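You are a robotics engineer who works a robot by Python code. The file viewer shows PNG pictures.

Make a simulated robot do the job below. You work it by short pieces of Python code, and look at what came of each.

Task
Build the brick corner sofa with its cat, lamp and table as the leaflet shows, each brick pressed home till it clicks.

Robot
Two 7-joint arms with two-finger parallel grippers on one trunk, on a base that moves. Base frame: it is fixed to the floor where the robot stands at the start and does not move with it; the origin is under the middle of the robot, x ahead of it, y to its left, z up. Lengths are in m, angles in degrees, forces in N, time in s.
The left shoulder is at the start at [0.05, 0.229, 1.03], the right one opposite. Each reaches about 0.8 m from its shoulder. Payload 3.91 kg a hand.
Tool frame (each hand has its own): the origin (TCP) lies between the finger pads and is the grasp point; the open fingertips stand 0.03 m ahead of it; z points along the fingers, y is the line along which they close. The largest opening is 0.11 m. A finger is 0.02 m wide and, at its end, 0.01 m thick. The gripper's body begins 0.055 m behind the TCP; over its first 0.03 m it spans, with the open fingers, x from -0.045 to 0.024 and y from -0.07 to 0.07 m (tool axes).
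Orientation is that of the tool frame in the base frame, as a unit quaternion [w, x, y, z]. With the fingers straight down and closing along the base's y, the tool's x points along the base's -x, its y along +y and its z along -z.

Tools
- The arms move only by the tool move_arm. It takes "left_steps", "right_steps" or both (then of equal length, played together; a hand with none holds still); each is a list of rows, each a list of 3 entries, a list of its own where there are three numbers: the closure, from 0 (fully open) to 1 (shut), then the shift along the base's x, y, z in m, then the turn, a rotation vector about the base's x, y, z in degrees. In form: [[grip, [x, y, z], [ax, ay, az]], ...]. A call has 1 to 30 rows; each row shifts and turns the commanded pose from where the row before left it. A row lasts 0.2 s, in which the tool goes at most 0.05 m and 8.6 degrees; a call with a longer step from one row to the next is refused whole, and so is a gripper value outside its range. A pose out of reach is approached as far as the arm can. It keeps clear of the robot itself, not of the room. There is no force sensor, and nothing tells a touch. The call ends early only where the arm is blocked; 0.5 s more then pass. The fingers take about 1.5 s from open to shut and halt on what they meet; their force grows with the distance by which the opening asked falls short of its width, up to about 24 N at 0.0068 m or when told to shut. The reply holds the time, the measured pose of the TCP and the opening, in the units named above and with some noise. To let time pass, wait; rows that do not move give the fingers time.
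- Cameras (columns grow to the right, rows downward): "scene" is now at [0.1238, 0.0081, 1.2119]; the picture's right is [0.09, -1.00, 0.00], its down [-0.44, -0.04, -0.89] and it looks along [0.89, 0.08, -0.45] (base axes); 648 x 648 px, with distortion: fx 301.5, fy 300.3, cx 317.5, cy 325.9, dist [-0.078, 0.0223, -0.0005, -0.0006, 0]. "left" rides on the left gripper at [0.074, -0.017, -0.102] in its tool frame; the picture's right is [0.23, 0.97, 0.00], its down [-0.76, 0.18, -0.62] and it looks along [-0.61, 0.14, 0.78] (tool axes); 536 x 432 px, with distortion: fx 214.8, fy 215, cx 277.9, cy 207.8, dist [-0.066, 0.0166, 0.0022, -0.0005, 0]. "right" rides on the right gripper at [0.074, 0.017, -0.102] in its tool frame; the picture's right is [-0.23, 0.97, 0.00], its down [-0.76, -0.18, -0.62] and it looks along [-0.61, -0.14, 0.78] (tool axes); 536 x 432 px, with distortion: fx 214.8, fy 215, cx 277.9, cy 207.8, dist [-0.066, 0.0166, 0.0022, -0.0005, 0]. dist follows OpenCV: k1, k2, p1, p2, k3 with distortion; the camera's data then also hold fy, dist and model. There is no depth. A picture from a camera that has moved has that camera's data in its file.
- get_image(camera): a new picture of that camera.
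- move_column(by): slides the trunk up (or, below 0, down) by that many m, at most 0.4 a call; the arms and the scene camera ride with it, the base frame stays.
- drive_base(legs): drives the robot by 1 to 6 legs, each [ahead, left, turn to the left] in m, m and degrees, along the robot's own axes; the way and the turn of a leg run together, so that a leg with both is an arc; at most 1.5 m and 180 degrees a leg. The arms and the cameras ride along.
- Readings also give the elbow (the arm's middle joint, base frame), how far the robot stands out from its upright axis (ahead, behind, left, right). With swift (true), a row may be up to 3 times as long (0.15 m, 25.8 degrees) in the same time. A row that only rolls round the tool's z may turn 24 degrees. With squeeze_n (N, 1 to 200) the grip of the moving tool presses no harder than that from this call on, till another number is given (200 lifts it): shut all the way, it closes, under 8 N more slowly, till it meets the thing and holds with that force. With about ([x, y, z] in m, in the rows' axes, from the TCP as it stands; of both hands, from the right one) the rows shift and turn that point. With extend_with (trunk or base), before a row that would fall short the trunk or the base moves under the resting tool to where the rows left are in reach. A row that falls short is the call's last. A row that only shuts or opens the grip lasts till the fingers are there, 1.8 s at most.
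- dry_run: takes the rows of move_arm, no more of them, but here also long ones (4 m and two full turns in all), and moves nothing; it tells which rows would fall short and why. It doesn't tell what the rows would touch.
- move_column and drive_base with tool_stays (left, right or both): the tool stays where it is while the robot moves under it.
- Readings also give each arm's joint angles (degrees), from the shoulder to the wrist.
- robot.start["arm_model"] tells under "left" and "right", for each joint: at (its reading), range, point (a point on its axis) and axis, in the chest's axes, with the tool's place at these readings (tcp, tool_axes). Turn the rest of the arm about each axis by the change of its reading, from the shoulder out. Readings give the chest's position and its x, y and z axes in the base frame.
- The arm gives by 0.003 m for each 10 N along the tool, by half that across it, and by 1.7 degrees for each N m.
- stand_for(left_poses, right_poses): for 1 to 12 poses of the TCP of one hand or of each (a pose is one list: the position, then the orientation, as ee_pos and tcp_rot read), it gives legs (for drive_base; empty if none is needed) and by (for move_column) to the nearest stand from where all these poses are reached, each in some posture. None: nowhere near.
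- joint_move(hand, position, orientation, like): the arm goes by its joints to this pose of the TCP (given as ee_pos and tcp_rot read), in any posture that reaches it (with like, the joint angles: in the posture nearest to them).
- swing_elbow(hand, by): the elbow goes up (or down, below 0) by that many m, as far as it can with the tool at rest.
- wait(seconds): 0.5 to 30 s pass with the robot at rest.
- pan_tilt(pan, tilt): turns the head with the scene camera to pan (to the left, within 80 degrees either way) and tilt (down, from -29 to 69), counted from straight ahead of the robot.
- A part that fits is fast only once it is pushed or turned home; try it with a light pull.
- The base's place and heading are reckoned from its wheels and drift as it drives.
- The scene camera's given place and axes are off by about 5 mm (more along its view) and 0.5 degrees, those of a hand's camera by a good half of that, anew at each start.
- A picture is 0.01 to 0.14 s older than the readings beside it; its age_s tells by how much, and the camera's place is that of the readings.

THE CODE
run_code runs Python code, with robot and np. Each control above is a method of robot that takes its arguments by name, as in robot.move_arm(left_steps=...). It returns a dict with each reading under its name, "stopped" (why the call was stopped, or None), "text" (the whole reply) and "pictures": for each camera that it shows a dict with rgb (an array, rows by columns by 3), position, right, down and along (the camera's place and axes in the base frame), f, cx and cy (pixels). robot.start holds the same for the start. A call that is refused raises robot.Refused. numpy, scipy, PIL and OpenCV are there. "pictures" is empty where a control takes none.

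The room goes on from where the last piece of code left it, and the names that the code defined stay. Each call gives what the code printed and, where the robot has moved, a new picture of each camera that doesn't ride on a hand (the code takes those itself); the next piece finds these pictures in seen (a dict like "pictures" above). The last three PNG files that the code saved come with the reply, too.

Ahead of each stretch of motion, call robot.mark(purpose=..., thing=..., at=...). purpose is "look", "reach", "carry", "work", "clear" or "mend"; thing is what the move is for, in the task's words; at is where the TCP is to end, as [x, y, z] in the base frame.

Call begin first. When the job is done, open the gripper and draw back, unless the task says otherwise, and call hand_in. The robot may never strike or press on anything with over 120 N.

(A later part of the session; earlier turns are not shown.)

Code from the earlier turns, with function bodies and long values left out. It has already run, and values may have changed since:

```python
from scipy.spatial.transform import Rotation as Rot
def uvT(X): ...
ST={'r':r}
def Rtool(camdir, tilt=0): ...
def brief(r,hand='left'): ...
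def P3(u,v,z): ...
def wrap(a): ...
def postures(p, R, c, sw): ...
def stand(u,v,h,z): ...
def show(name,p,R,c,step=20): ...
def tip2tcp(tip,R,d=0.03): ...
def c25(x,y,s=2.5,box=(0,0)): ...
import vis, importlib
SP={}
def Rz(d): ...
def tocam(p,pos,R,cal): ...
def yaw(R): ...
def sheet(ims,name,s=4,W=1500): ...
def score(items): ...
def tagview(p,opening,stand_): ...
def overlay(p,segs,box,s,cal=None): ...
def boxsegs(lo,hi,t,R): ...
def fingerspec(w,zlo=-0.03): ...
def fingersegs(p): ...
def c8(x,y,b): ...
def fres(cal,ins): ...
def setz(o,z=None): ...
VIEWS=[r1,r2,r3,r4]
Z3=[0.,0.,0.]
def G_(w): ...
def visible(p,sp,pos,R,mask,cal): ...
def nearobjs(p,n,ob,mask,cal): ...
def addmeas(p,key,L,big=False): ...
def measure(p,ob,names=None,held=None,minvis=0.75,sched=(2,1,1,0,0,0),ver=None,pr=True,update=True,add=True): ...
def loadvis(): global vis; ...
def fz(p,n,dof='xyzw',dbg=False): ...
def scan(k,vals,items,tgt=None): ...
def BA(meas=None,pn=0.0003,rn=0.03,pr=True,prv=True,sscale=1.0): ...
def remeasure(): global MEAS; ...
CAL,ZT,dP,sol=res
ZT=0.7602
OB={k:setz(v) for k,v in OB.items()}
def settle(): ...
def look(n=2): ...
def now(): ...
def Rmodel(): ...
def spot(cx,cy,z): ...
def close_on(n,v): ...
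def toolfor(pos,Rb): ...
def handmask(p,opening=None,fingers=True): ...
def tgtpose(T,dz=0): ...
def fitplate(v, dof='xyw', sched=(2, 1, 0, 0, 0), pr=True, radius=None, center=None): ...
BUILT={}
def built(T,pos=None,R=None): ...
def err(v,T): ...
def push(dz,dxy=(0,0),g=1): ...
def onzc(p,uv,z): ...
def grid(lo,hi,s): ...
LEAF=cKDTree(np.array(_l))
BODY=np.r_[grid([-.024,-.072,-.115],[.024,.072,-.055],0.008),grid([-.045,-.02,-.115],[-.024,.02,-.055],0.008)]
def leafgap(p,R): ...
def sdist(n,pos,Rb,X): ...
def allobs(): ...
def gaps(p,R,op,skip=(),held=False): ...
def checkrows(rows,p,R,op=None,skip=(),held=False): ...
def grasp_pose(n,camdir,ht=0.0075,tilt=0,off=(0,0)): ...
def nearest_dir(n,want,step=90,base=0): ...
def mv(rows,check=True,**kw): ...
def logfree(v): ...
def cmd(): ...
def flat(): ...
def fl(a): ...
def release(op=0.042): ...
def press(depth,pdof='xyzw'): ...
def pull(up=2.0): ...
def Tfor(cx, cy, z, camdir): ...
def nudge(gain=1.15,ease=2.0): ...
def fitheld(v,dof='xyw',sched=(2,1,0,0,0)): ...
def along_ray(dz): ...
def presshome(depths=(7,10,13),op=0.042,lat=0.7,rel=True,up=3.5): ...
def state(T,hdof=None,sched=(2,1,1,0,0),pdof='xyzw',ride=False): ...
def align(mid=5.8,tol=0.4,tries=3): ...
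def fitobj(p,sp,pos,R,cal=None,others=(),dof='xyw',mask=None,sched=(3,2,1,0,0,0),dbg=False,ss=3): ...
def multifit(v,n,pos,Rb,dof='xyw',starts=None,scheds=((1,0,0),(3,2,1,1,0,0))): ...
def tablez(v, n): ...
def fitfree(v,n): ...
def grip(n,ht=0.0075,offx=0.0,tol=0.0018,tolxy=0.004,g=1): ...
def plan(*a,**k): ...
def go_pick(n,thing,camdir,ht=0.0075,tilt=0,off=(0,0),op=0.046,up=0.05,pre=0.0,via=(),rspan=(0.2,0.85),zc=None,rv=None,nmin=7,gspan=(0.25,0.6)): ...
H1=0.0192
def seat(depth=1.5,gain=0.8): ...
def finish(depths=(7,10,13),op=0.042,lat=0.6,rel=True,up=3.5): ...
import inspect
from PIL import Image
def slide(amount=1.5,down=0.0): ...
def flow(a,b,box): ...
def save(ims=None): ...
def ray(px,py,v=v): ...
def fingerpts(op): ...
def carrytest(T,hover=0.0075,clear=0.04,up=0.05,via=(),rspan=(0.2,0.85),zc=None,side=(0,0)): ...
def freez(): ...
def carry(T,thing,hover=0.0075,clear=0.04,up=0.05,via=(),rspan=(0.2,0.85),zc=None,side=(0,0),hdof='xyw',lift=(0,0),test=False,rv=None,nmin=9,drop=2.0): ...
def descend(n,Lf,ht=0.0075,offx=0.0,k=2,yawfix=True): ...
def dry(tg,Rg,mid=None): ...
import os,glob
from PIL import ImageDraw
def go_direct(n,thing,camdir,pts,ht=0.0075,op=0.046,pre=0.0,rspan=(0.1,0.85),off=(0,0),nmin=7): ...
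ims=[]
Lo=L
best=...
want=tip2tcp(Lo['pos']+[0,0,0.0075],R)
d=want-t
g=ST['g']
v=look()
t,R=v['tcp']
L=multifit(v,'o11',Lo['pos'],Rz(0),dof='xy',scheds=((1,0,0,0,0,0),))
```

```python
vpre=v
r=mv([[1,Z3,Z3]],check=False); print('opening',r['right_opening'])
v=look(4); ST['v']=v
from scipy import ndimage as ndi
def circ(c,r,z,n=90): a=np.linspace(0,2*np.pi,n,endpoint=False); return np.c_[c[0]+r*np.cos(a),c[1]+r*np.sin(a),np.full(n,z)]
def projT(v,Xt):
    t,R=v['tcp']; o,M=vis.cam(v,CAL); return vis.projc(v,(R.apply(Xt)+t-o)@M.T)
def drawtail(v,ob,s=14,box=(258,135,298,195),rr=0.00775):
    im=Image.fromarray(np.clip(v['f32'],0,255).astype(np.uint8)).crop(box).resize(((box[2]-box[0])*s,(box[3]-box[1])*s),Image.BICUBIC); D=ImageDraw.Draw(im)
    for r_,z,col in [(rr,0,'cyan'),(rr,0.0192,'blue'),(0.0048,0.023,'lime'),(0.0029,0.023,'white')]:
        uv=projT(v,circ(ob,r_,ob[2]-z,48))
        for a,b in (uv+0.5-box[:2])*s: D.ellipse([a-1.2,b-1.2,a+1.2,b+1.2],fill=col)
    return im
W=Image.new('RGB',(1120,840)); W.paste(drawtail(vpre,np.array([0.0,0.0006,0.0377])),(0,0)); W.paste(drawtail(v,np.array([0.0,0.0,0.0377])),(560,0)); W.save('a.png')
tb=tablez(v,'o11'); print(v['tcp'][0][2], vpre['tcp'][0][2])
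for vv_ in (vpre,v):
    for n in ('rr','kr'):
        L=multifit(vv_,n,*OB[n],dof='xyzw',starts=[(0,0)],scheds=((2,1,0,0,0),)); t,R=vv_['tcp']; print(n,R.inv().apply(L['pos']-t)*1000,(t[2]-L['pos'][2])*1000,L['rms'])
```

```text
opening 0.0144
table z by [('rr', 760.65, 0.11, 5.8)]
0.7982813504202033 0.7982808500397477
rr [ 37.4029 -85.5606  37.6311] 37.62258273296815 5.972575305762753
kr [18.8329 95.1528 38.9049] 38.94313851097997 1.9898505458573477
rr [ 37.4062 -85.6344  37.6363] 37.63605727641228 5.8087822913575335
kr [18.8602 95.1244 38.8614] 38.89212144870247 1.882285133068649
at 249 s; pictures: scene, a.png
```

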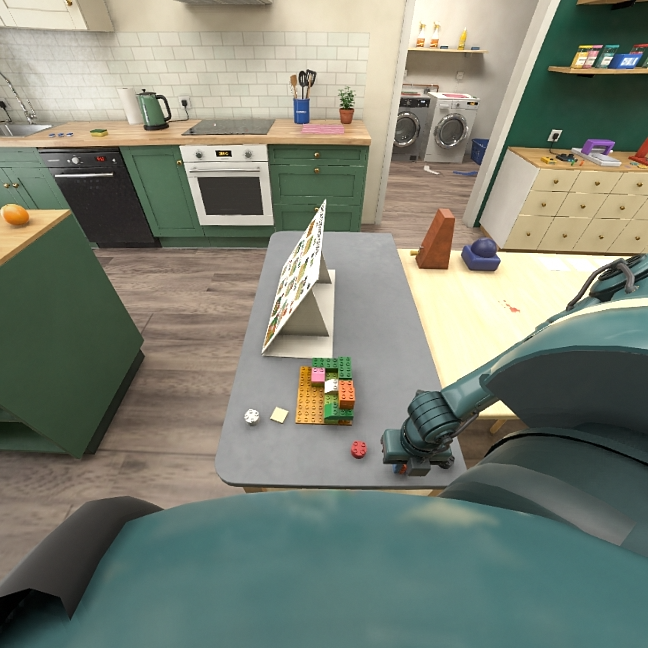

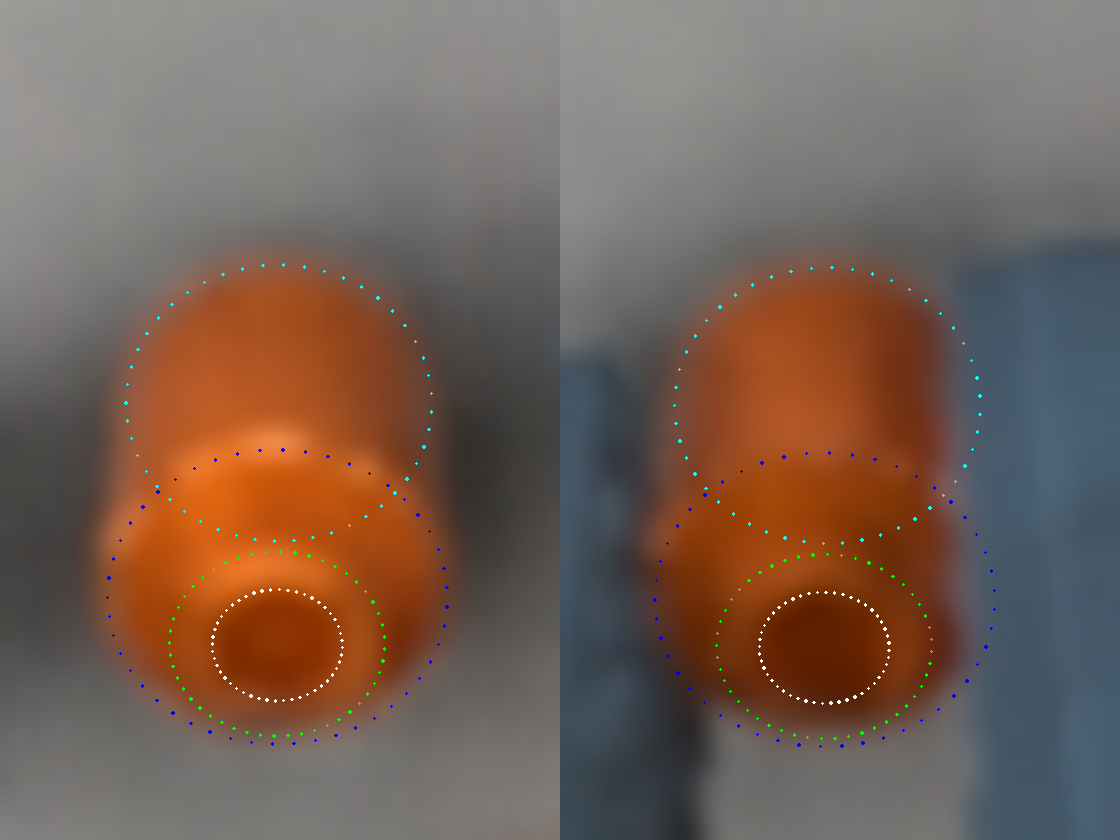

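```python
ST['held']=('o11',np.array([0.00005,0,0.0381]),Rtool(22+91).inv()*Rz(22+91)); OB.pop('o11'); vtail=v
state0=state
def state(T,hdof=None,**k):
    if ST['held'] and ST['held'][0]=='o11':
        out=state0(T,hdof=None,**k)
        print('   tail shift in the hand (px)',flow(vtail,ST['v'],(268,172,285,188))); return out
    return state0(T,hdof=hdof,**k)
T=Tfor(5.5,6.5,3*H1,90); print(T)
p,R=cmd(); zc=tgtpose(T)[0][2]+0.028
def carry2(T,thing,pts,hover=0.0075,rspan=(0.2,0.85),hdof='xyw',test=False,nmin=9,side=(0,0),rv=None):
    flat(); tg,Rt=tgtpose(T); p,R=cmd(); op=ST['r']['right_opening']+0.001
    print('camdir',round(yaw(Rt)-22,1),'fingers at target',gaps(tg,Rt,op),'opened',gaps(tg,Rt,op+0.01),'leaflet',leafgap(tg,Rt))
    hv=tg+Rmodel().apply([side[0],side[1],hover])
    rows=plan(p,R,[*pts,hv],Rt,rv=rv,g0=1,rspan=rspan,vmax=0.04,rad=0.025,nmin=nmin)
    pp,RR=p,R; o=[]
    for g,d,w in rows: pp=pp+d; RR=Rot.from_rotvec(np.radians(w))*RR; o.append((*gaps(pp,RR,op,held=True)[0],round(leafgap(pp,RR)[0]*1000)))
    print(o); assert min(x[0] for x in o[1:])>1.5 and min(x[2] for x in o)>8
    if test: print(robot.dry_run(right_steps=rows)['text'][:300]); return rows
    robot.mark(purpose='carry',thing=thing,at=fl(tg)); ST['T']=T; ST['thing']=thing
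    r=mv(rows); brief(r,'right'); e=state(T,hdof=hdof,sched=(3,2,1,1,0,0,0)); logfree(ST['v']); return e
tg=tgtpose(T)[0]
pts=[p+[0,0,0.03], P3(0.835,-0.365,zc), np.r_[tg[:2],zc]]
rows=carry2(T,'orange 1x1 round brick',pts,test=True)
```

```text
(5.5, 6.5, 0.0576, 180)
camdir 91.1 fingers at target [(4.3, 'o24'), (14.2, 'o22'), (23.5, 'g24a')] opened [(4.3, 'o24'), (14.2, 'o22'), (23.5, 'g24a')] leaflet (0.06356743139498969, 1)
[(9.1, 'table', 266), (34.2, 'table', 248), (52.7, 'table', 214), (58.1, 'o22', 181), (39.1, 'o22', 149), (18.1, 'o22', 112), (7.6, 'o22', 74), (13.4, 'o24', 56), (3.7, 'o24', 60)]
every row is in reach
at 249 s; pictures: scene
```

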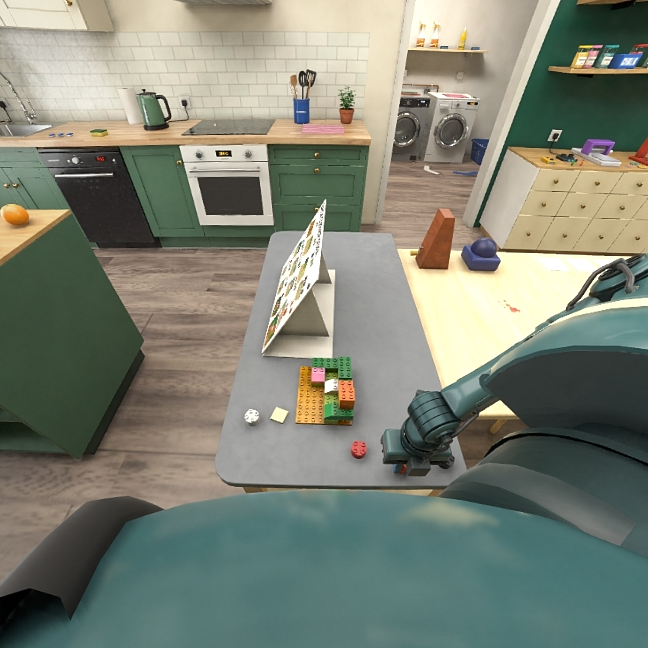

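```python
zc=tg[2]+0.034
pts=[p+[0,0,0.03], P3(0.83,-0.335,zc), np.r_[tg[:2],zc]]
carry2(T,'orange 1x1 round brick',pts,nmin=10)
save(ST['ims'][:1]); W=Image.new('RGB',(560,840)); W.paste(drawtail(ST['v'],ST['held'][1]),(0,0)); W.save('a.png')
```

```text
camdir 91.1 fingers at target [(4.3, 'o24'), (14.2, 'o22'), (23.5, 'g24a')] opened [(4.3, 'o24'), (14.2, 'o22'), (23.5, 'g24a')] leaflet (0.06356743139498969, 1)
[(8.4, 'table', 267), (32.0, 'table', 251), (48.1, 'table', 219), (58.9, 'rr', 189), (46.0, 'o22', 161), (38.5, 'o22', 135), (22.2, 'o22', 101), (17.8, 'o22', 66), (12.7, 'o24', 56), (3.7, 'o24', 60)]
t 250.9 uv [ 0.7547 -0.3128] z 0.8687 camdir 112.84 zax [-0.0033  0.0022 -1.    ] open 0.0144 q [75.0, 58.3, -107.7, 102.8, -106.2, 62.3, 82.1] elb [ 1.0134 -0.3628] 1.2025
plate [ 714.96 -305.92] z 760.43 yaw 91.04 up [0. 0.] rms 6.2 sd [0.01 0.01 0.03 0.01]
brick - target (model X,Y,Z mm) [-0.21 -0.92  6.77] rot [-0.14  0.22 -0.02]
   reported z 869.3 deflection -0.5
   tail shift in the hand (px) [ 0.56 -0.04]
   meas-cmd [-4.34  0.6  -0.39  0.01  0.33 -0.1 ]
at 251 s; pictures: scene, im0.png, a.png
```

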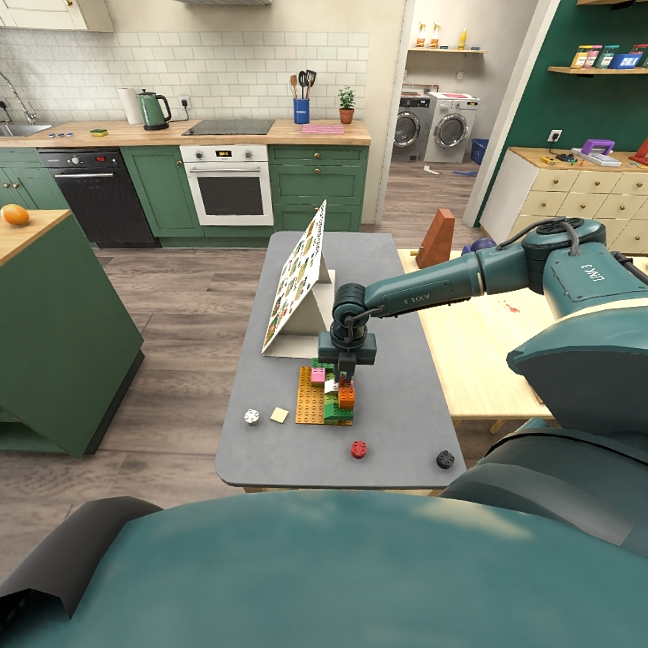

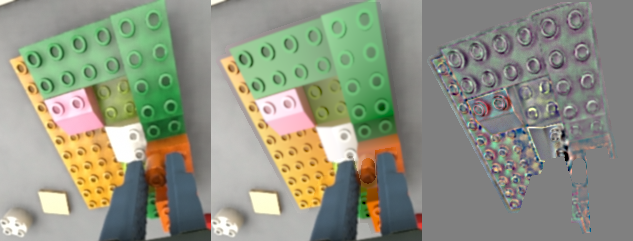

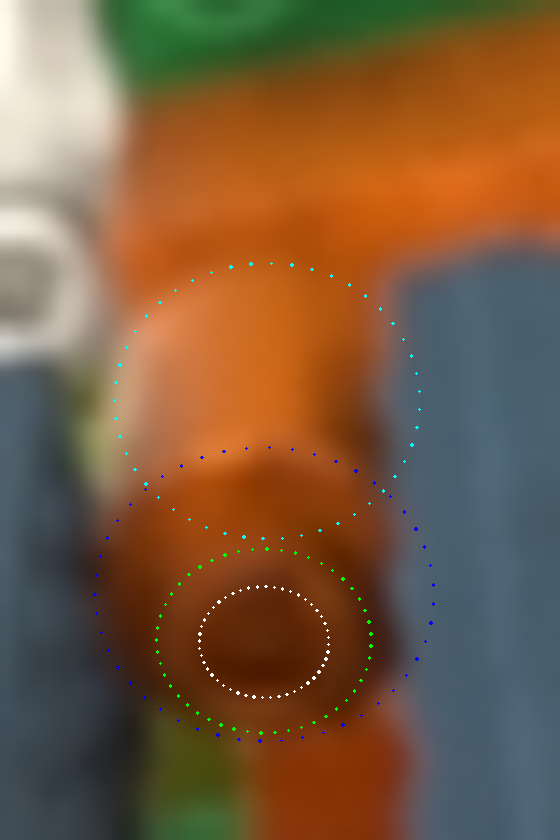

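```python
robot.mark(purpose='work',thing=ST['thing'],at=fl(tgtpose(ST['T'])[0]))
e,w=seat(depth=2.0)
```

```text
plate [ 714.77 -305.37] z 759.86 yaw 90.91 up [-0.  0.] rms 5.6 sd [0.01 0.01 0.03 0.01]
brick - target (model X,Y,Z mm) [ 0.02 -0.02  3.14] rot [-0.09  0.21 -0.09]
   reported z 865.09 deflection 0.06
   tail shift in the hand (px) [ 0.23 -0.01]
   seat cmd [0.17 0.73] got [ 0.23  0.9  -3.63] chest [0.9831, -0.4809, 1.2548]
at 252 s; pictures: scene
```

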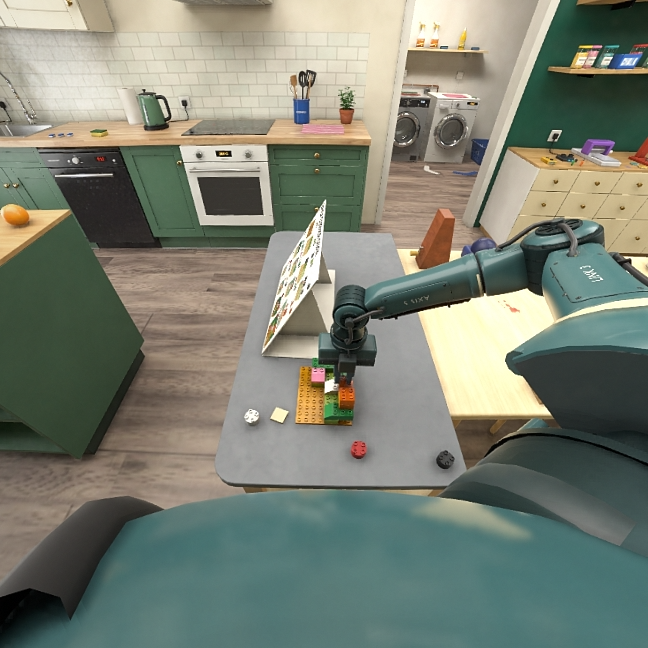

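```python
ok=presshome(depths=(5.5,8,10),op=0.026,rel=False,up=2.5); print(ok)
```

```text
plate [ 716.03 -305.68] z 760.16 yaw 90.96 up [-0.  0.] rms 6.0 sd [0.01 0.01 0.03 0.01]
brick - target (model X,Y,Z mm) [ 0.   -0.06 -0.04] rot [-0.05  0.34 -0.1 ]
   reported z 862.23 deflection 4.69
   tail shift in the hand (px) [ 0.16 -0.5 ]
plate [ 717.54 -305.7 ] z 763.35 yaw 91.1 up [-0.0229 -0.0047] rms 5.5 sd [0.02 0.01 0.03 0.01 0.02 0.01]
brick - target (model X,Y,Z mm) [ 0.08 -0.01 -0.02] rot [-1.36  0.41 -0.16]
   reported z 866.37 deflection 0.84
   tail shift in the hand (px) [ 0.53 -0.13]
hand rose 4.15
HOLDS
True
at 253 s; pictures: scene
```

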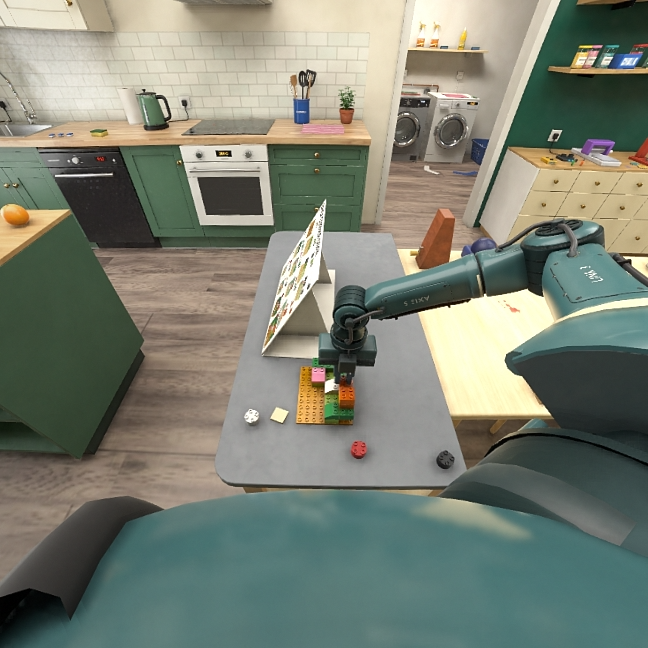

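```python
release(0.026)
v=ST['v']; W=Image.new('RGB',(560,840)); t,R=v['tcp']; ob=R.inv().apply(built(BUILT['o11'])[0]-t); print('tail expected in tool',ob*1000); W.paste(drawtail(v,ob),(0,0)); W.save('a.png')
for z in (2*H1+0.0064,3*H1+0.0064):
    out=[]
    for c in range(30,330,15):
        Rg=Rtool(22+c); tg=tip2tcp(spot(1,7,z)+[0,0,0.0075],Rg); out.append((c,round(min(leafgap(tg+[0,0,dz],Rg)[0] for dz in (0,0.015,0.03))*1000),leafgap(tg,Rg)[1]))
    print(out)
print(BODY.min(0),BODY.max(0)); LP=LEAF.data; uv=np.array([uvT(x) for x in LP[::7]]); print(uv.min(0),uv.max(0))
```

```text
plate [ 715.28 -305.87] z 760.1 yaw 90.74 up [-0.  0.] rms 5.6 sd [0.01 0.01 0.03 0.01]
tail expected in tool [-0.0847 -0.3108 39.3021]
[(30, 21, 4), (45, 21, 4), (60, 21, 4), (75, 21, 4), (90, 21, 4), (105, 21, 4), (120, 18, 4), (135, 0, 1), (150, -16, 1), (165, -28, 1), (180, -12, 1), (195, 12, 1), (210, 21, 4), (225, 21, 4), (240, 21, 4), (255, 21, 4), (270, 21, 4), (285, 21, 4), (300, 21, 4), (315, 21, 4)]
[(30, 19, 4), (45, 14, 4), (60, 16, 4), (75, 13, 4), (90, 21, 4), (105, 25, 4), (120, 9, 1), (135, -10, 1), (150, -25, 1), (165, -33, 1), (180, -12, 1), (195, 12, 1), (210, 19, 4), (225, 14, 4), (240, 16, 4), (255, 13, 4), (270, 21, 4), (285, 25, 4), (300, 25, 4), (315, 25, 4)]
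[-0.045 -0.072 -0.115] [ 0.024  0.072 -0.055]
[ 0.542 -0.197] [0.713 0.248]
at 254 s; pictures: scene, a.png
```

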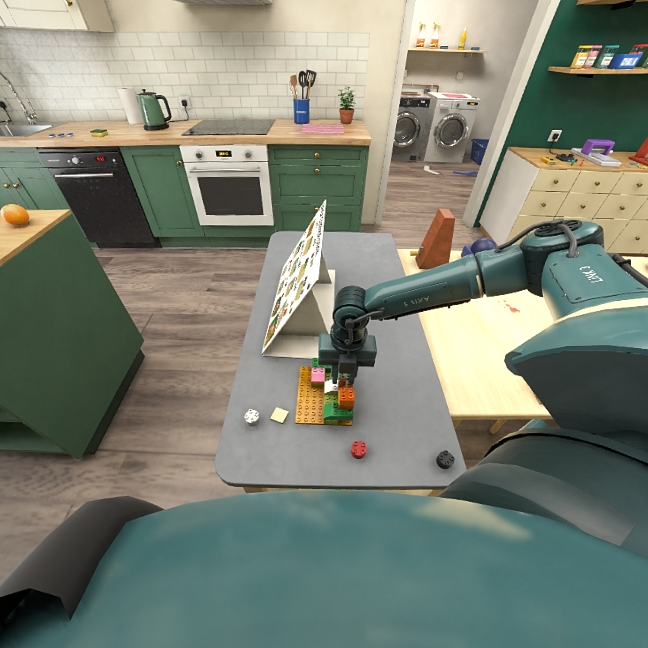

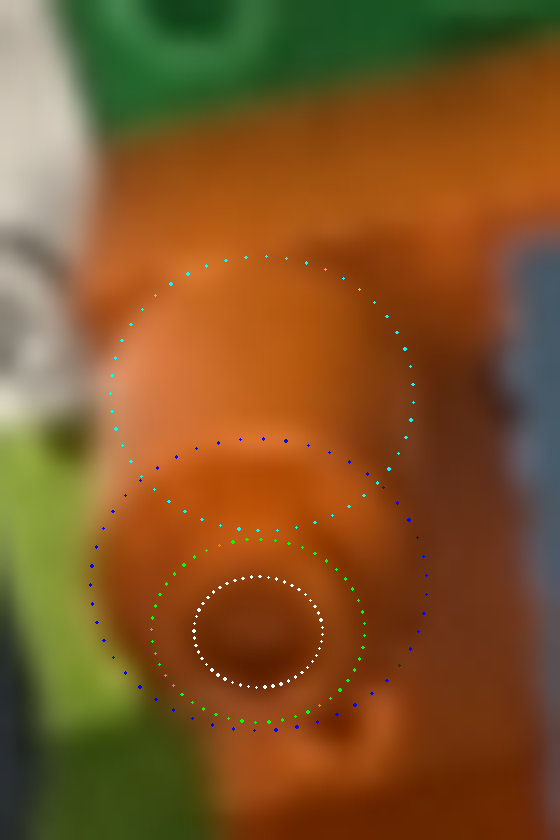

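```python
def fakeview(tg,Rg,v=None):
    v=v or ST['v']; t,R=v['tcp']; dR=Rg*R.inv(); f=dict(v); f['position']=tg+dR.apply(np.array(v['position'])-t)
    for k in ('right','down','along'): f[k]=dR.apply(np.array(v[k]))
    f['tcp']=(tg,Rg); f['opening']=0.031; return f
def showfake(f,extra=()):
    ob=allobs(); objs=[(SP[n],*tocam(f,*o,CAL)) for n,o in ob.items() if n in BUILT or n=='plate']+[(SP[n],*tocam(f,a,b,CAL)) for n,a,b in extra]
    L,Z,D=vis.render(f,objs,np.array([60,0,480,260]),2); rng=np.random.default_rng(1); col=rng.integers(60,255,(L.max()+1,3)); col[0]=30
    im=col[L].astype(np.uint8); m=handmask(f,fingers=True)[0:260,60:480]; m=np.kron(m,np.ones((2,2)))>0; im[~m]//=4; return Image.fromarray(im)
W=Image.new('RGB',(840,1040))
for i,z in enumerate((2*H1+0.0064,3*H1+0.0064)):
    Rg=Rtool(22+91); b=spot(1,7,z+0.007); tg=tip2tcp(b+[0,0,0.0075],Rg); W.paste(showfake(fakeview(tg,Rg),[('wr',b,Rmodel())]),(0,520*i))
W.save('a.png')
```

```text
at 254 s; pictures: a.png
```

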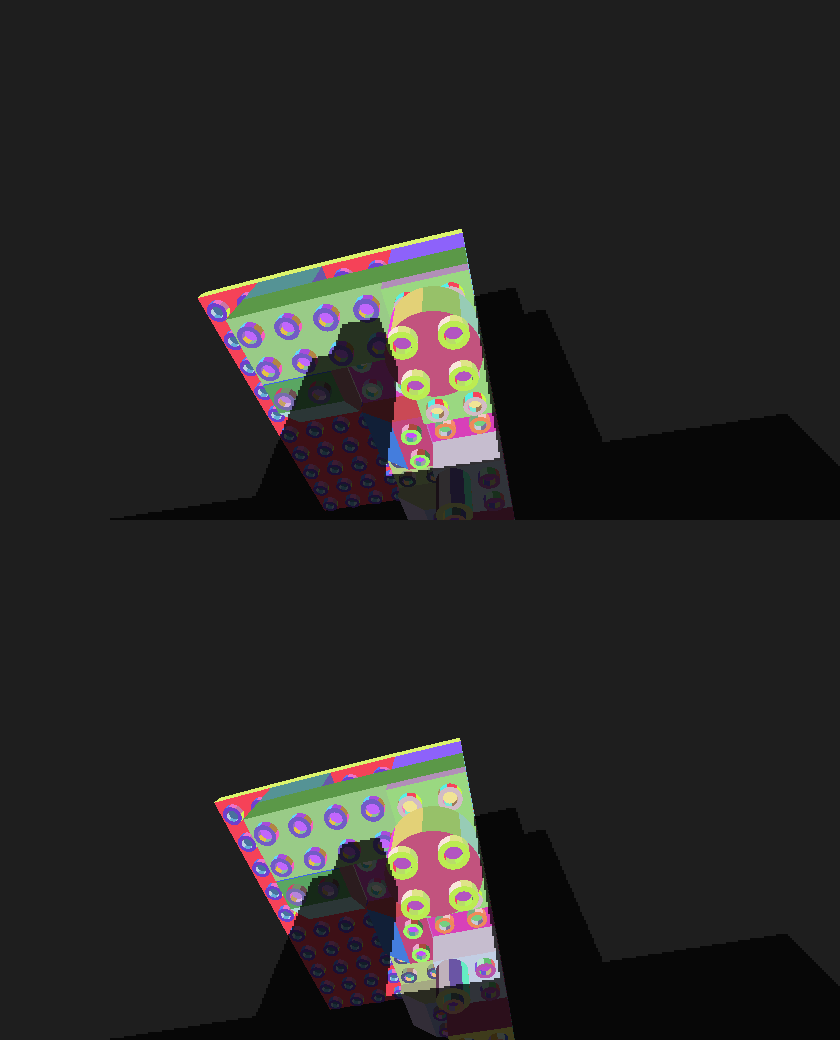

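```python
p,R=cmd(); cd=nearest_dir('wr',70,step=90); print(cd-22)
v=go_pick('wr','white round brick',cd,op=0.048,up=0.035,via=(P3(0.71,-0.355,p[2]+0.035),),rspan=(0.25,0.85))
Lf=fitfree(v,'wr'); tb=tablez(v,'wr')
sheet(ST['ims']+[Lf['img']],'im0.png')
Image.fromarray(np.asarray(v['rgb']).astype(np.uint8)).resize((1072,864),Image.BICUBIC).save('a.png')
```

```text
66.7
fingers at grasp [(7.5, 'table'), (9.5, 'tile'), (62.2, 'plate')] leaflet (0.07771755135652167, 1)
rows 10 least gap (4.5, 'o11', 0) leaflet [0.042 1.    2.   ]
t 256.3 uv [ 0.5539 -0.3822] z 0.7974 camdir 88.54 zax [ 0.      0.0028 -1.    ] open 0.0478 q [65.1, 19.8, -103.3, 75.1, -109.2, 64.1, 119.3] elb [ 0.8219 -0.3765] 1.1237
landed [ 0.29 -0.18 -0.16]
   meas-cmd [-3.1   0.98 -0.04  0.24  0.13 -0.14]
wr moved by [ 0.5 -0.8] 0.2 rms 5.9
wr free z 760.84 +- 0.1 rms 5.8 in tool [-0.19  0.51 36.7 ] yaw off 0.19
table z by [('tile', 760.35, 0.05, 2.3)]
at 256 s; pictures: scene, im0.png, a.png
```

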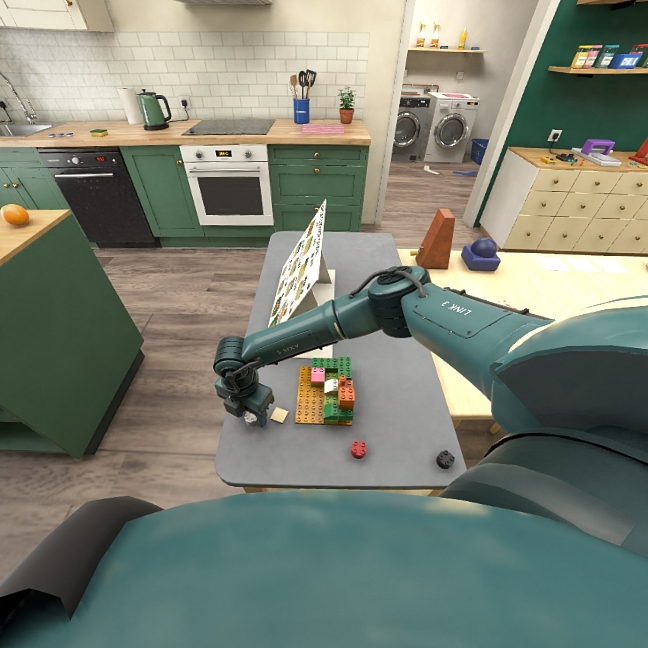

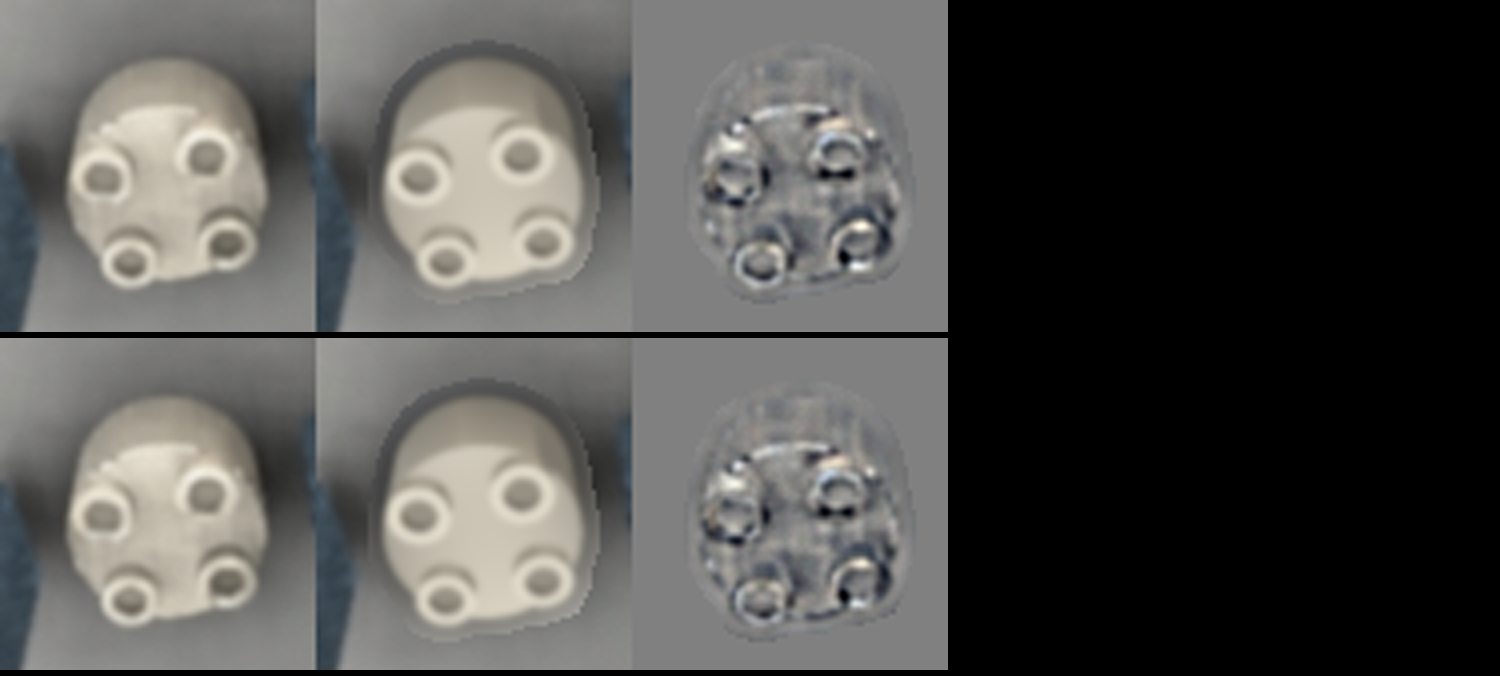

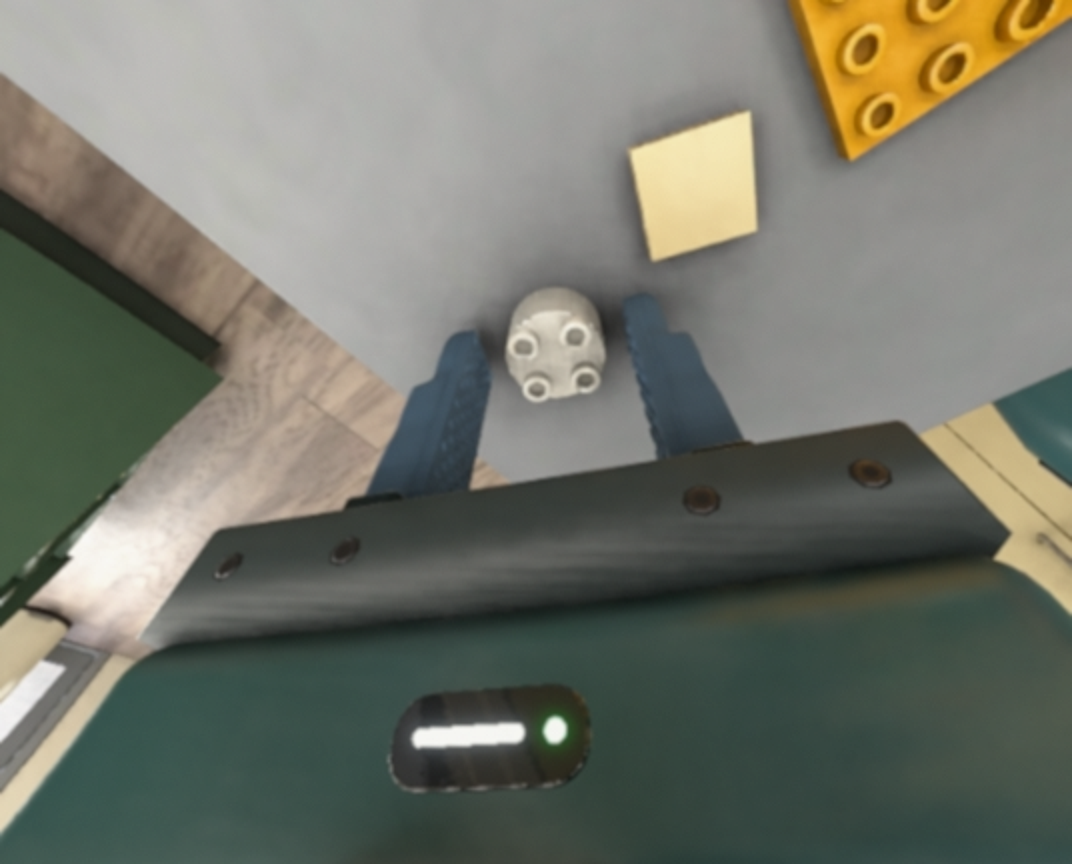

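```python
L=multifit(v,'tile',*OB['tile']); print(uvT(L['pos']),yaw(L['R'])-22)
grip('wr')
T=Tfor(1,7,2*H1+0.0064,90); print(T); p,R=cmd(); tg=tgtpose(T)[0]; print(uvT(tg),tg[2])
zh=ZT+0.103+0.037
pts=[p+[0,0,0.05],P3(0.69,-0.345,zh),P3(0.768,-0.315,zh),np.r_[tg[:2],tg[2]+0.035]]
rows=carry2(T,'white round brick',pts,test=True,rspan=(0.5,0.85),nmin=12)
```

```text
[ 0.6148 -0.3694] -18.552231826213497
wr free z 760.86 +- 0.1 rms 5.8 in tool [-0.18  0.52 36.68] yaw off 0.2
table z by [('tile', 760.35, 0.05, 2.3)]
table z used 760.58
opening 0.0305
held [-0.31  0.   36.96]
(1, 7, 0.0448, 180)
[ 0.7624 -0.2411] 0.8483590455313125
camdir 90.6 fingers at target [(4.4, 'gp'), (9.5, 'g26'), (14.8, 'g24a')] opened [(8.5, 'gp'), (9.5, 'g26'), (15.6, 'g24a')] leaflet (0.021319429885158947, 4)
[(9.7, 'table', 78), (35.8, 'tile', 81), (54.5, 'tile', 72), (66.8, 'plate', 60), (63.1, 'gs', 53), (44.4, 'o22', 53), (24.0, 'o11', 55), (15.9, 'o11', 68), (10.9, 'o11', 64), (33.7, 'gp', 37), (12.9, 'gp', 24), (3.7, 'gp', 22)]
every row is in reach
at 257 s; pictures: scene
```

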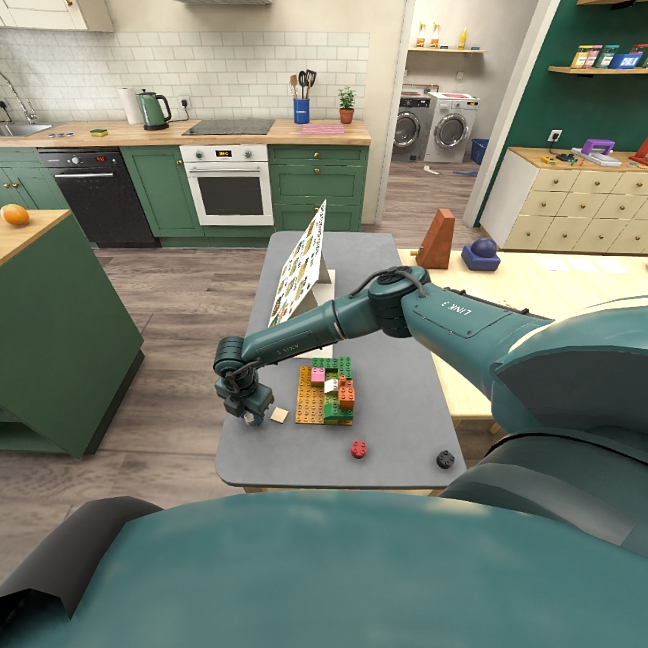

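```python
pts=[p+[0,0,0.05],P3(0.69,-0.345,zh),P3(0.765,-0.31,zh+0.002),np.r_[tg[:2],tg[2]+0.048]]
carry2(T,'white round brick',pts,rspan=(0.5,0.85),nmin=13)
freez(); save()
```

```text
camdir 90.6 fingers at target [(4.4, 'gp'), (9.5, 'g26'), (14.8, 'g24a')] opened [(8.5, 'gp'), (9.5, 'g26'), (15.6, 'g24a')] leaflet (0.021319429885158947, 4)
[(9.0, 'table', 78), (33.6, 'tile', 81), (52.3, 'tile', 74), (64.2, 'tile', 62), (67.7, 'gs', 55), (55.1, 'o22', 52), (33.0, 'o22', 52), (17.1, 'o11', 57), (17.4, 'o11', 67), (22.8, 'o11', 50), (36.9, 'gp', 27), (12.2, 'gp', 24), (3.7, 'gp', 22)]
t 260.0 uv [ 0.7602 -0.2414] z 0.8541 camdir 112.02 zax [-0.0044  0.0078 -1.    ] open 0.0305 q [73.7, 54.5, -105.5, 85.7, -98.9, 60.6, 68.1] elb [ 0.9963 -0.3585] 1.1949
plate [ 714.12 -305.14] z 760.66 yaw 90.73 up [0. 0.] rms 5.5 sd [0.03 0.04 0.06 0.02]
held wr [-0.17 -0.08 36.96] change [ 0.14 -0.08  0.  ] rot [-0.   -0.   -0.29] rms 10.1 sd [0.04 0.03 0.19]
brick - target (model X,Y,Z mm) [ 0.33 -0.03  6.49] rot [ 0.05  0.25 -0.6 ]
   reported z 855.31 deflection -0.55
   meas-cmd [-4.57  0.86 -0.37  0.1   0.14 -0.37]
held wr [-0.17 -0.08 36.95] change [ 0.   -0.   -0.01] rot [-0.    0.   -0.02] rms 10.1 sd [0.04 0.12 0.22 0.19]
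brick - target (model X,Y,Z mm) [ 0.32 -0.03  6.5 ] rot [ 0.05  0.25 -0.61]
at 260 s; pictures: scene, im0.png, im1.png
```

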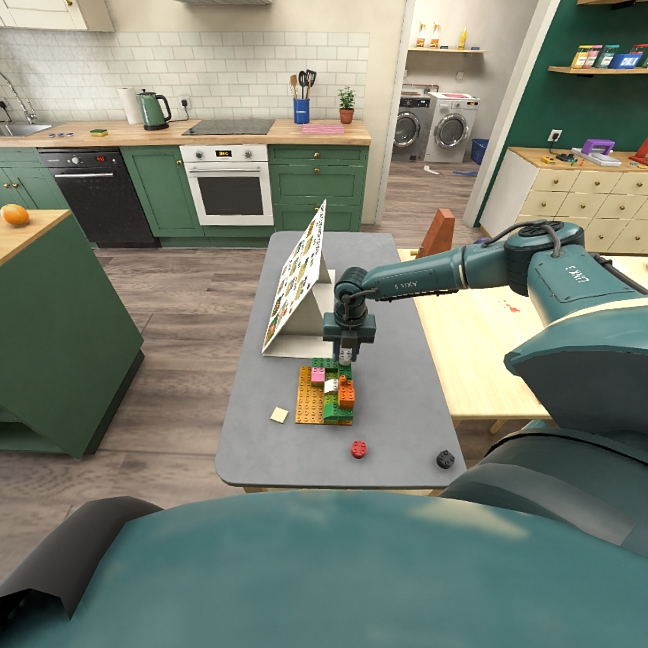

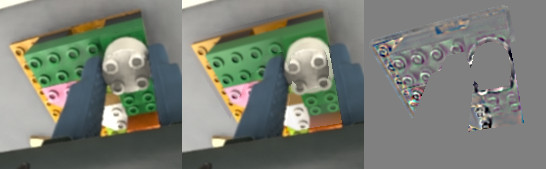

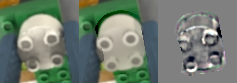

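```python
robot.mark(purpose='work',thing=ST['thing'],at=fl(tgtpose(ST['T'])[0]))
e,w=seat()
if np.hypot(e[0],e[1])<0.5 and e[2]<3.8: ok=presshome(depths=(7.5,10,13)); print(ok)
else: print('check')
```

```text
plate [ 715.23 -305.78] z 759.36 yaw 90.66 up [0. 0.] rms 4.8 sd [0.03 0.04 0.06 0.02]
brick - target (model X,Y,Z mm) [-0.13 -0.05  4.25] rot [ 0.12  0.26 -0.45]
   reported z 851.77 deflection 1.05
   seat cmd [0. 0.] got [-0.46 -0.02 -2.24] chest [0.9841, -0.4809, 1.2546]
check
at 261 s; pictures: scene
```

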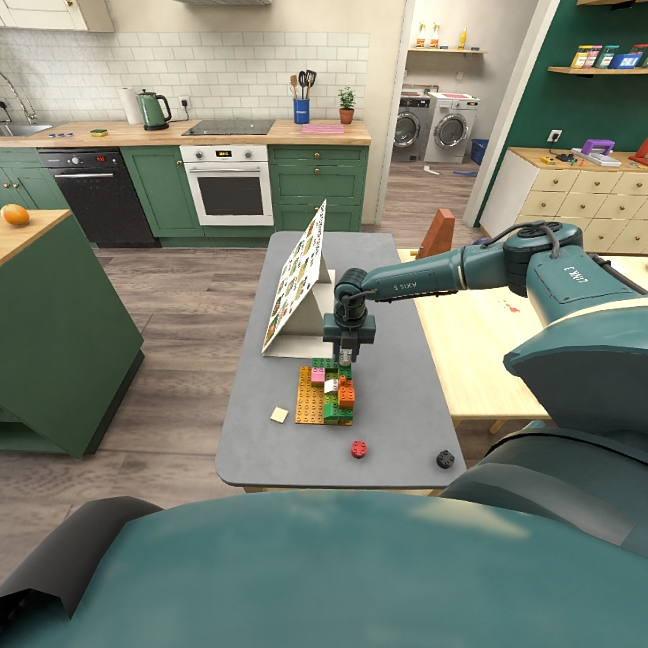

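```python
keepP=OB['plate']; keep=ST['held']
for vv_ in (VIEWS[-2],VIEWS[-1],look(4)):
    OB['plate']=keepP; ST['held']=keep
    for k in range(3): L=fitplate(vv_,'xyzabw',sched=(2,1,0,0,0) if k==0 else (0,0,0),pr=(k==2)); OB['plate']=(L['pos'],L['R'])
    err(vv_,T); h,Lh=fitheld(vv_,'xyzw',sched=(1,0,0,0)); ST['held']=h; err(vv_,T)
sheet([L['img'],Lh['img']],'im0.png',s=3)
OB['plate']=keepP; ST['held']=keep
Image.fromarray(np.clip(vv_['f32'],0,255).astype(np.uint8)).crop((200,100,340,240)).resize((1120,1120),Image.BICUBIC).save('a.png')
```

```text
plate [ 714.13 -305.24] z 760.78 yaw 90.78 up [-0.0014  0.0018] rms 5.3 sd [0.04 0.05 0.07 0.04 0.03 0.03]
brick - target (model X,Y,Z mm) [0.4  0.05 6.49] rot [ 0.02  0.37 -0.65]
held wr [-0.16 -0.08 36.93] change [ 0.01  0.   -0.03] rot [ 0.    0.   -0.02] rms 10.1 sd [0.04 0.12 0.22 0.19]
brick - target (model X,Y,Z mm) [0.38 0.05 6.52] rot [ 0.02  0.37 -0.67]
plate [ 715.39 -305.81] z 759.57 yaw 90.78 up [-0.0035  0.0011] rms 4.7 sd [0.04 0.05 0.06 0.04 0.03 0.02]
brick - target (model X,Y,Z mm) [0.06 0.07 4.06] rot [-0.04  0.4  -0.57]
held wr [-0.19 -0.08 36.98] change [-0.02 -0.    0.03] rot [ 0.   -0.    0.05] rms 9.5 sd [0.04 0.12 0.23 0.19]
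brick - target (model X,Y,Z mm) [0.08 0.07 4.04] rot [-0.04  0.4  -0.52]
plate [ 715.39 -305.82] z 759.56 yaw 90.78 up [-0.0034  0.0011] rms 4.5 sd [0.04 0.05 0.06 0.04 0.03 0.02]
brick - target (model X,Y,Z mm) [0.05 0.07 4.07] rot [-0.04  0.4  -0.56]
held wr [-0.2  -0.08 36.99] change [-0.03  0.    0.04] rot [ 0.   -0.    0.05] rms 9.0 sd [0.04 0.12 0.23 0.19]
brick - target (model X,Y,Z mm) [0.08 0.08 4.03] rot [-0.04  0.4  -0.52]
at 261 s; pictures: im0.png, a.png
```

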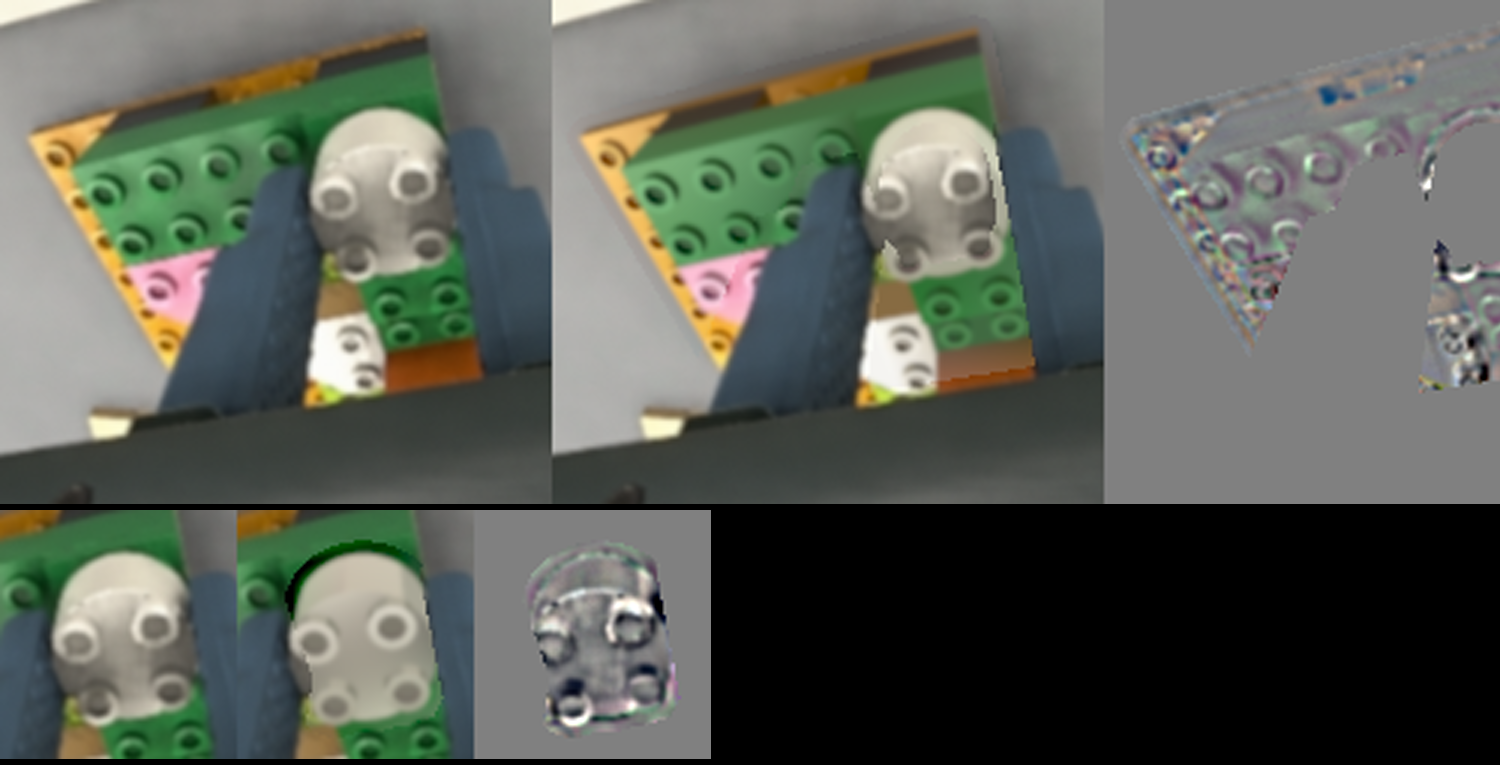

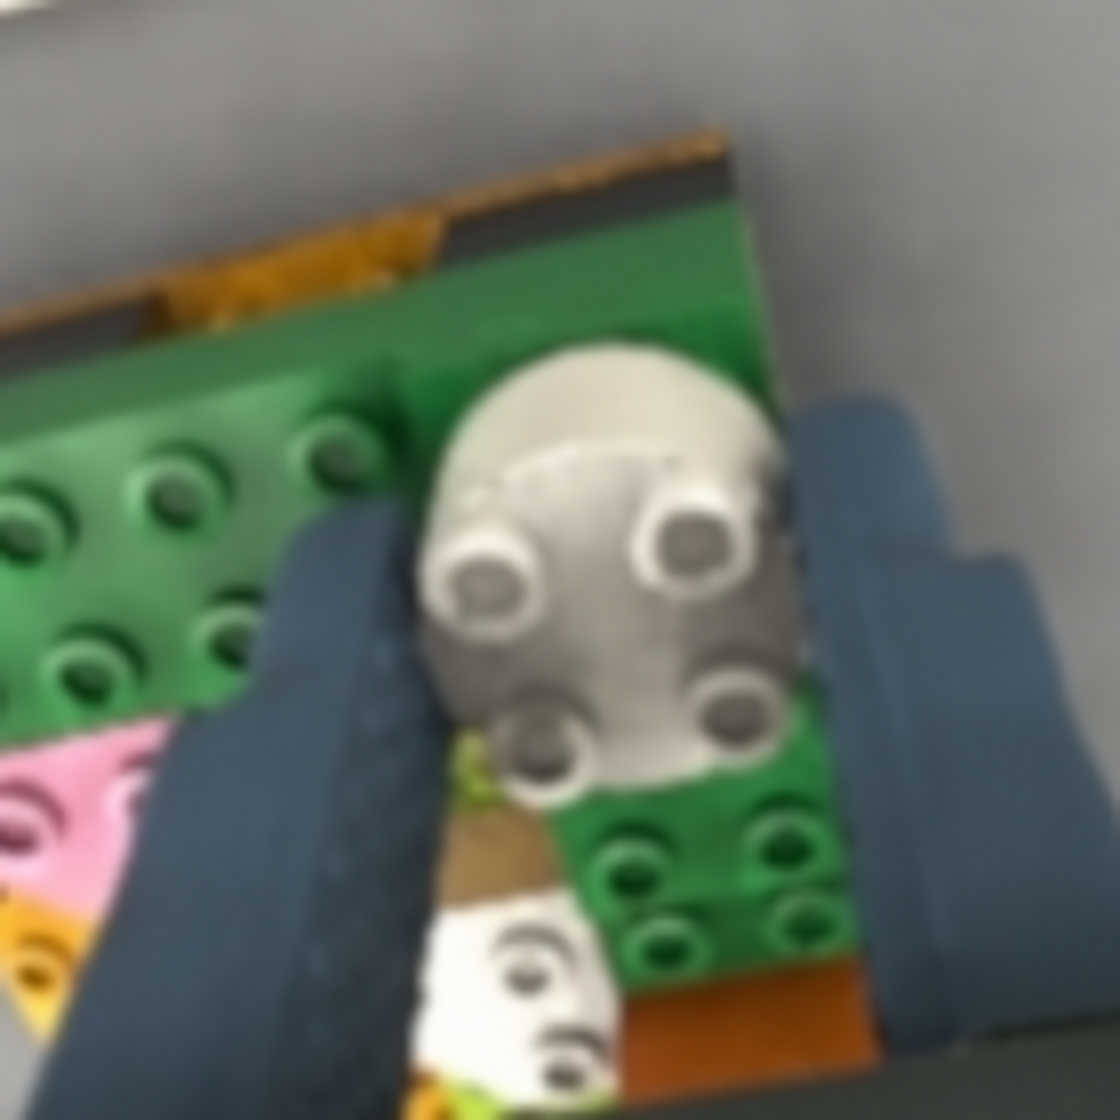

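```python
e,w=state(T); ST['zfree']+=0.0003
e,w=press(7.5)
```

```text
plate [ 715.23 -305.79] z 759.36 yaw 90.69 up [0. 0.] rms 4.4 sd [0.03 0.04 0.05 0.02]
brick - target (model X,Y,Z mm) [-0.12 -0.02  4.25] rot [ 0.12  0.26 -0.48]
   reported z 851.77 deflection 1.05
plate [ 714.47 -305.51] z 759.09 yaw 90.58 up [ 0. -0.] rms 4.4 sd [0.02 0.03 0.05 0.02]
held wr [-0.17 -0.08 36.93] change [ 0.    0.   -0.03] rot [0. 0. 0.] rms 8.8 sd [0.07]
brick - target (model X,Y,Z mm) [-0.23  0.    0.27] rot [ 0.03  0.24 -0.53]
   reported z 847.52 deflection 5.51
at 261 s; pictures: scene
```

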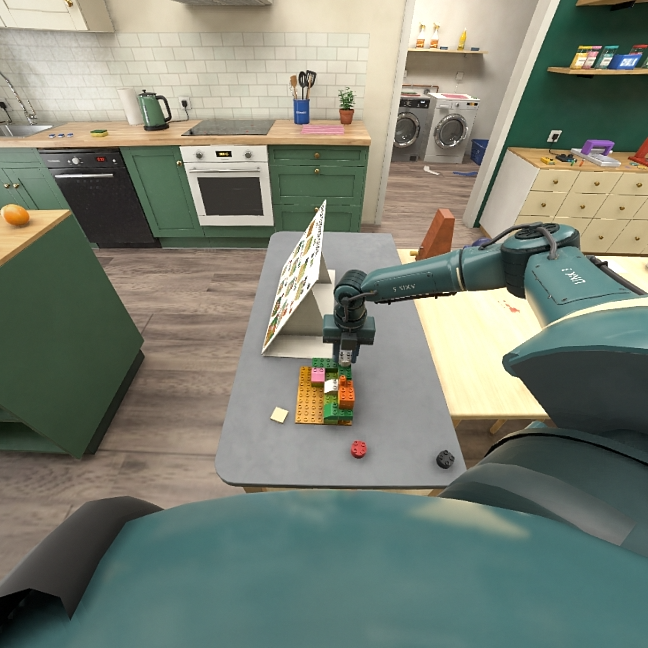

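```python
z0=ST['v']['tcp'][0][2]; h1=e[2]; e,w=pull(3.2); print('hand rose',(ST['v']['tcp'][0][2]-z0)*1000, 'rel change',e[2]-h1)
print({k:flow(VIEWS[-2],VIEWS[-1],bx) for k,bx in {'leaf':(100,20,240,140),'model':(170,150,235,190)}.items()})
```

```text
plate [ 716.12 -304.76] z 762.99 yaw 90.44 up [-0.0035 -0.0147] rms 4.6 sd [0.04 0.05 0.06 0.03 0.03 0.02]
held wr [-0.17 -0.08 36.94] change [ 0.    0.   -0.02] rot [0. 0. 0.] rms 9.3 sd [0.07]
brick - target (model X,Y,Z mm) [-0.25  0.17  0.53] rot [-0.26 -0.17 -0.37]
   reported z 852.88 deflection 0.17
hand rose 5.359728892512239 rel change 0.25785621777013024
{'leaf': array([ 0.52, -0.33], dtype=float32), 'model': array([ 0.05, -0.61], dtype=float32)}
at 262 s; pictures: scene
```

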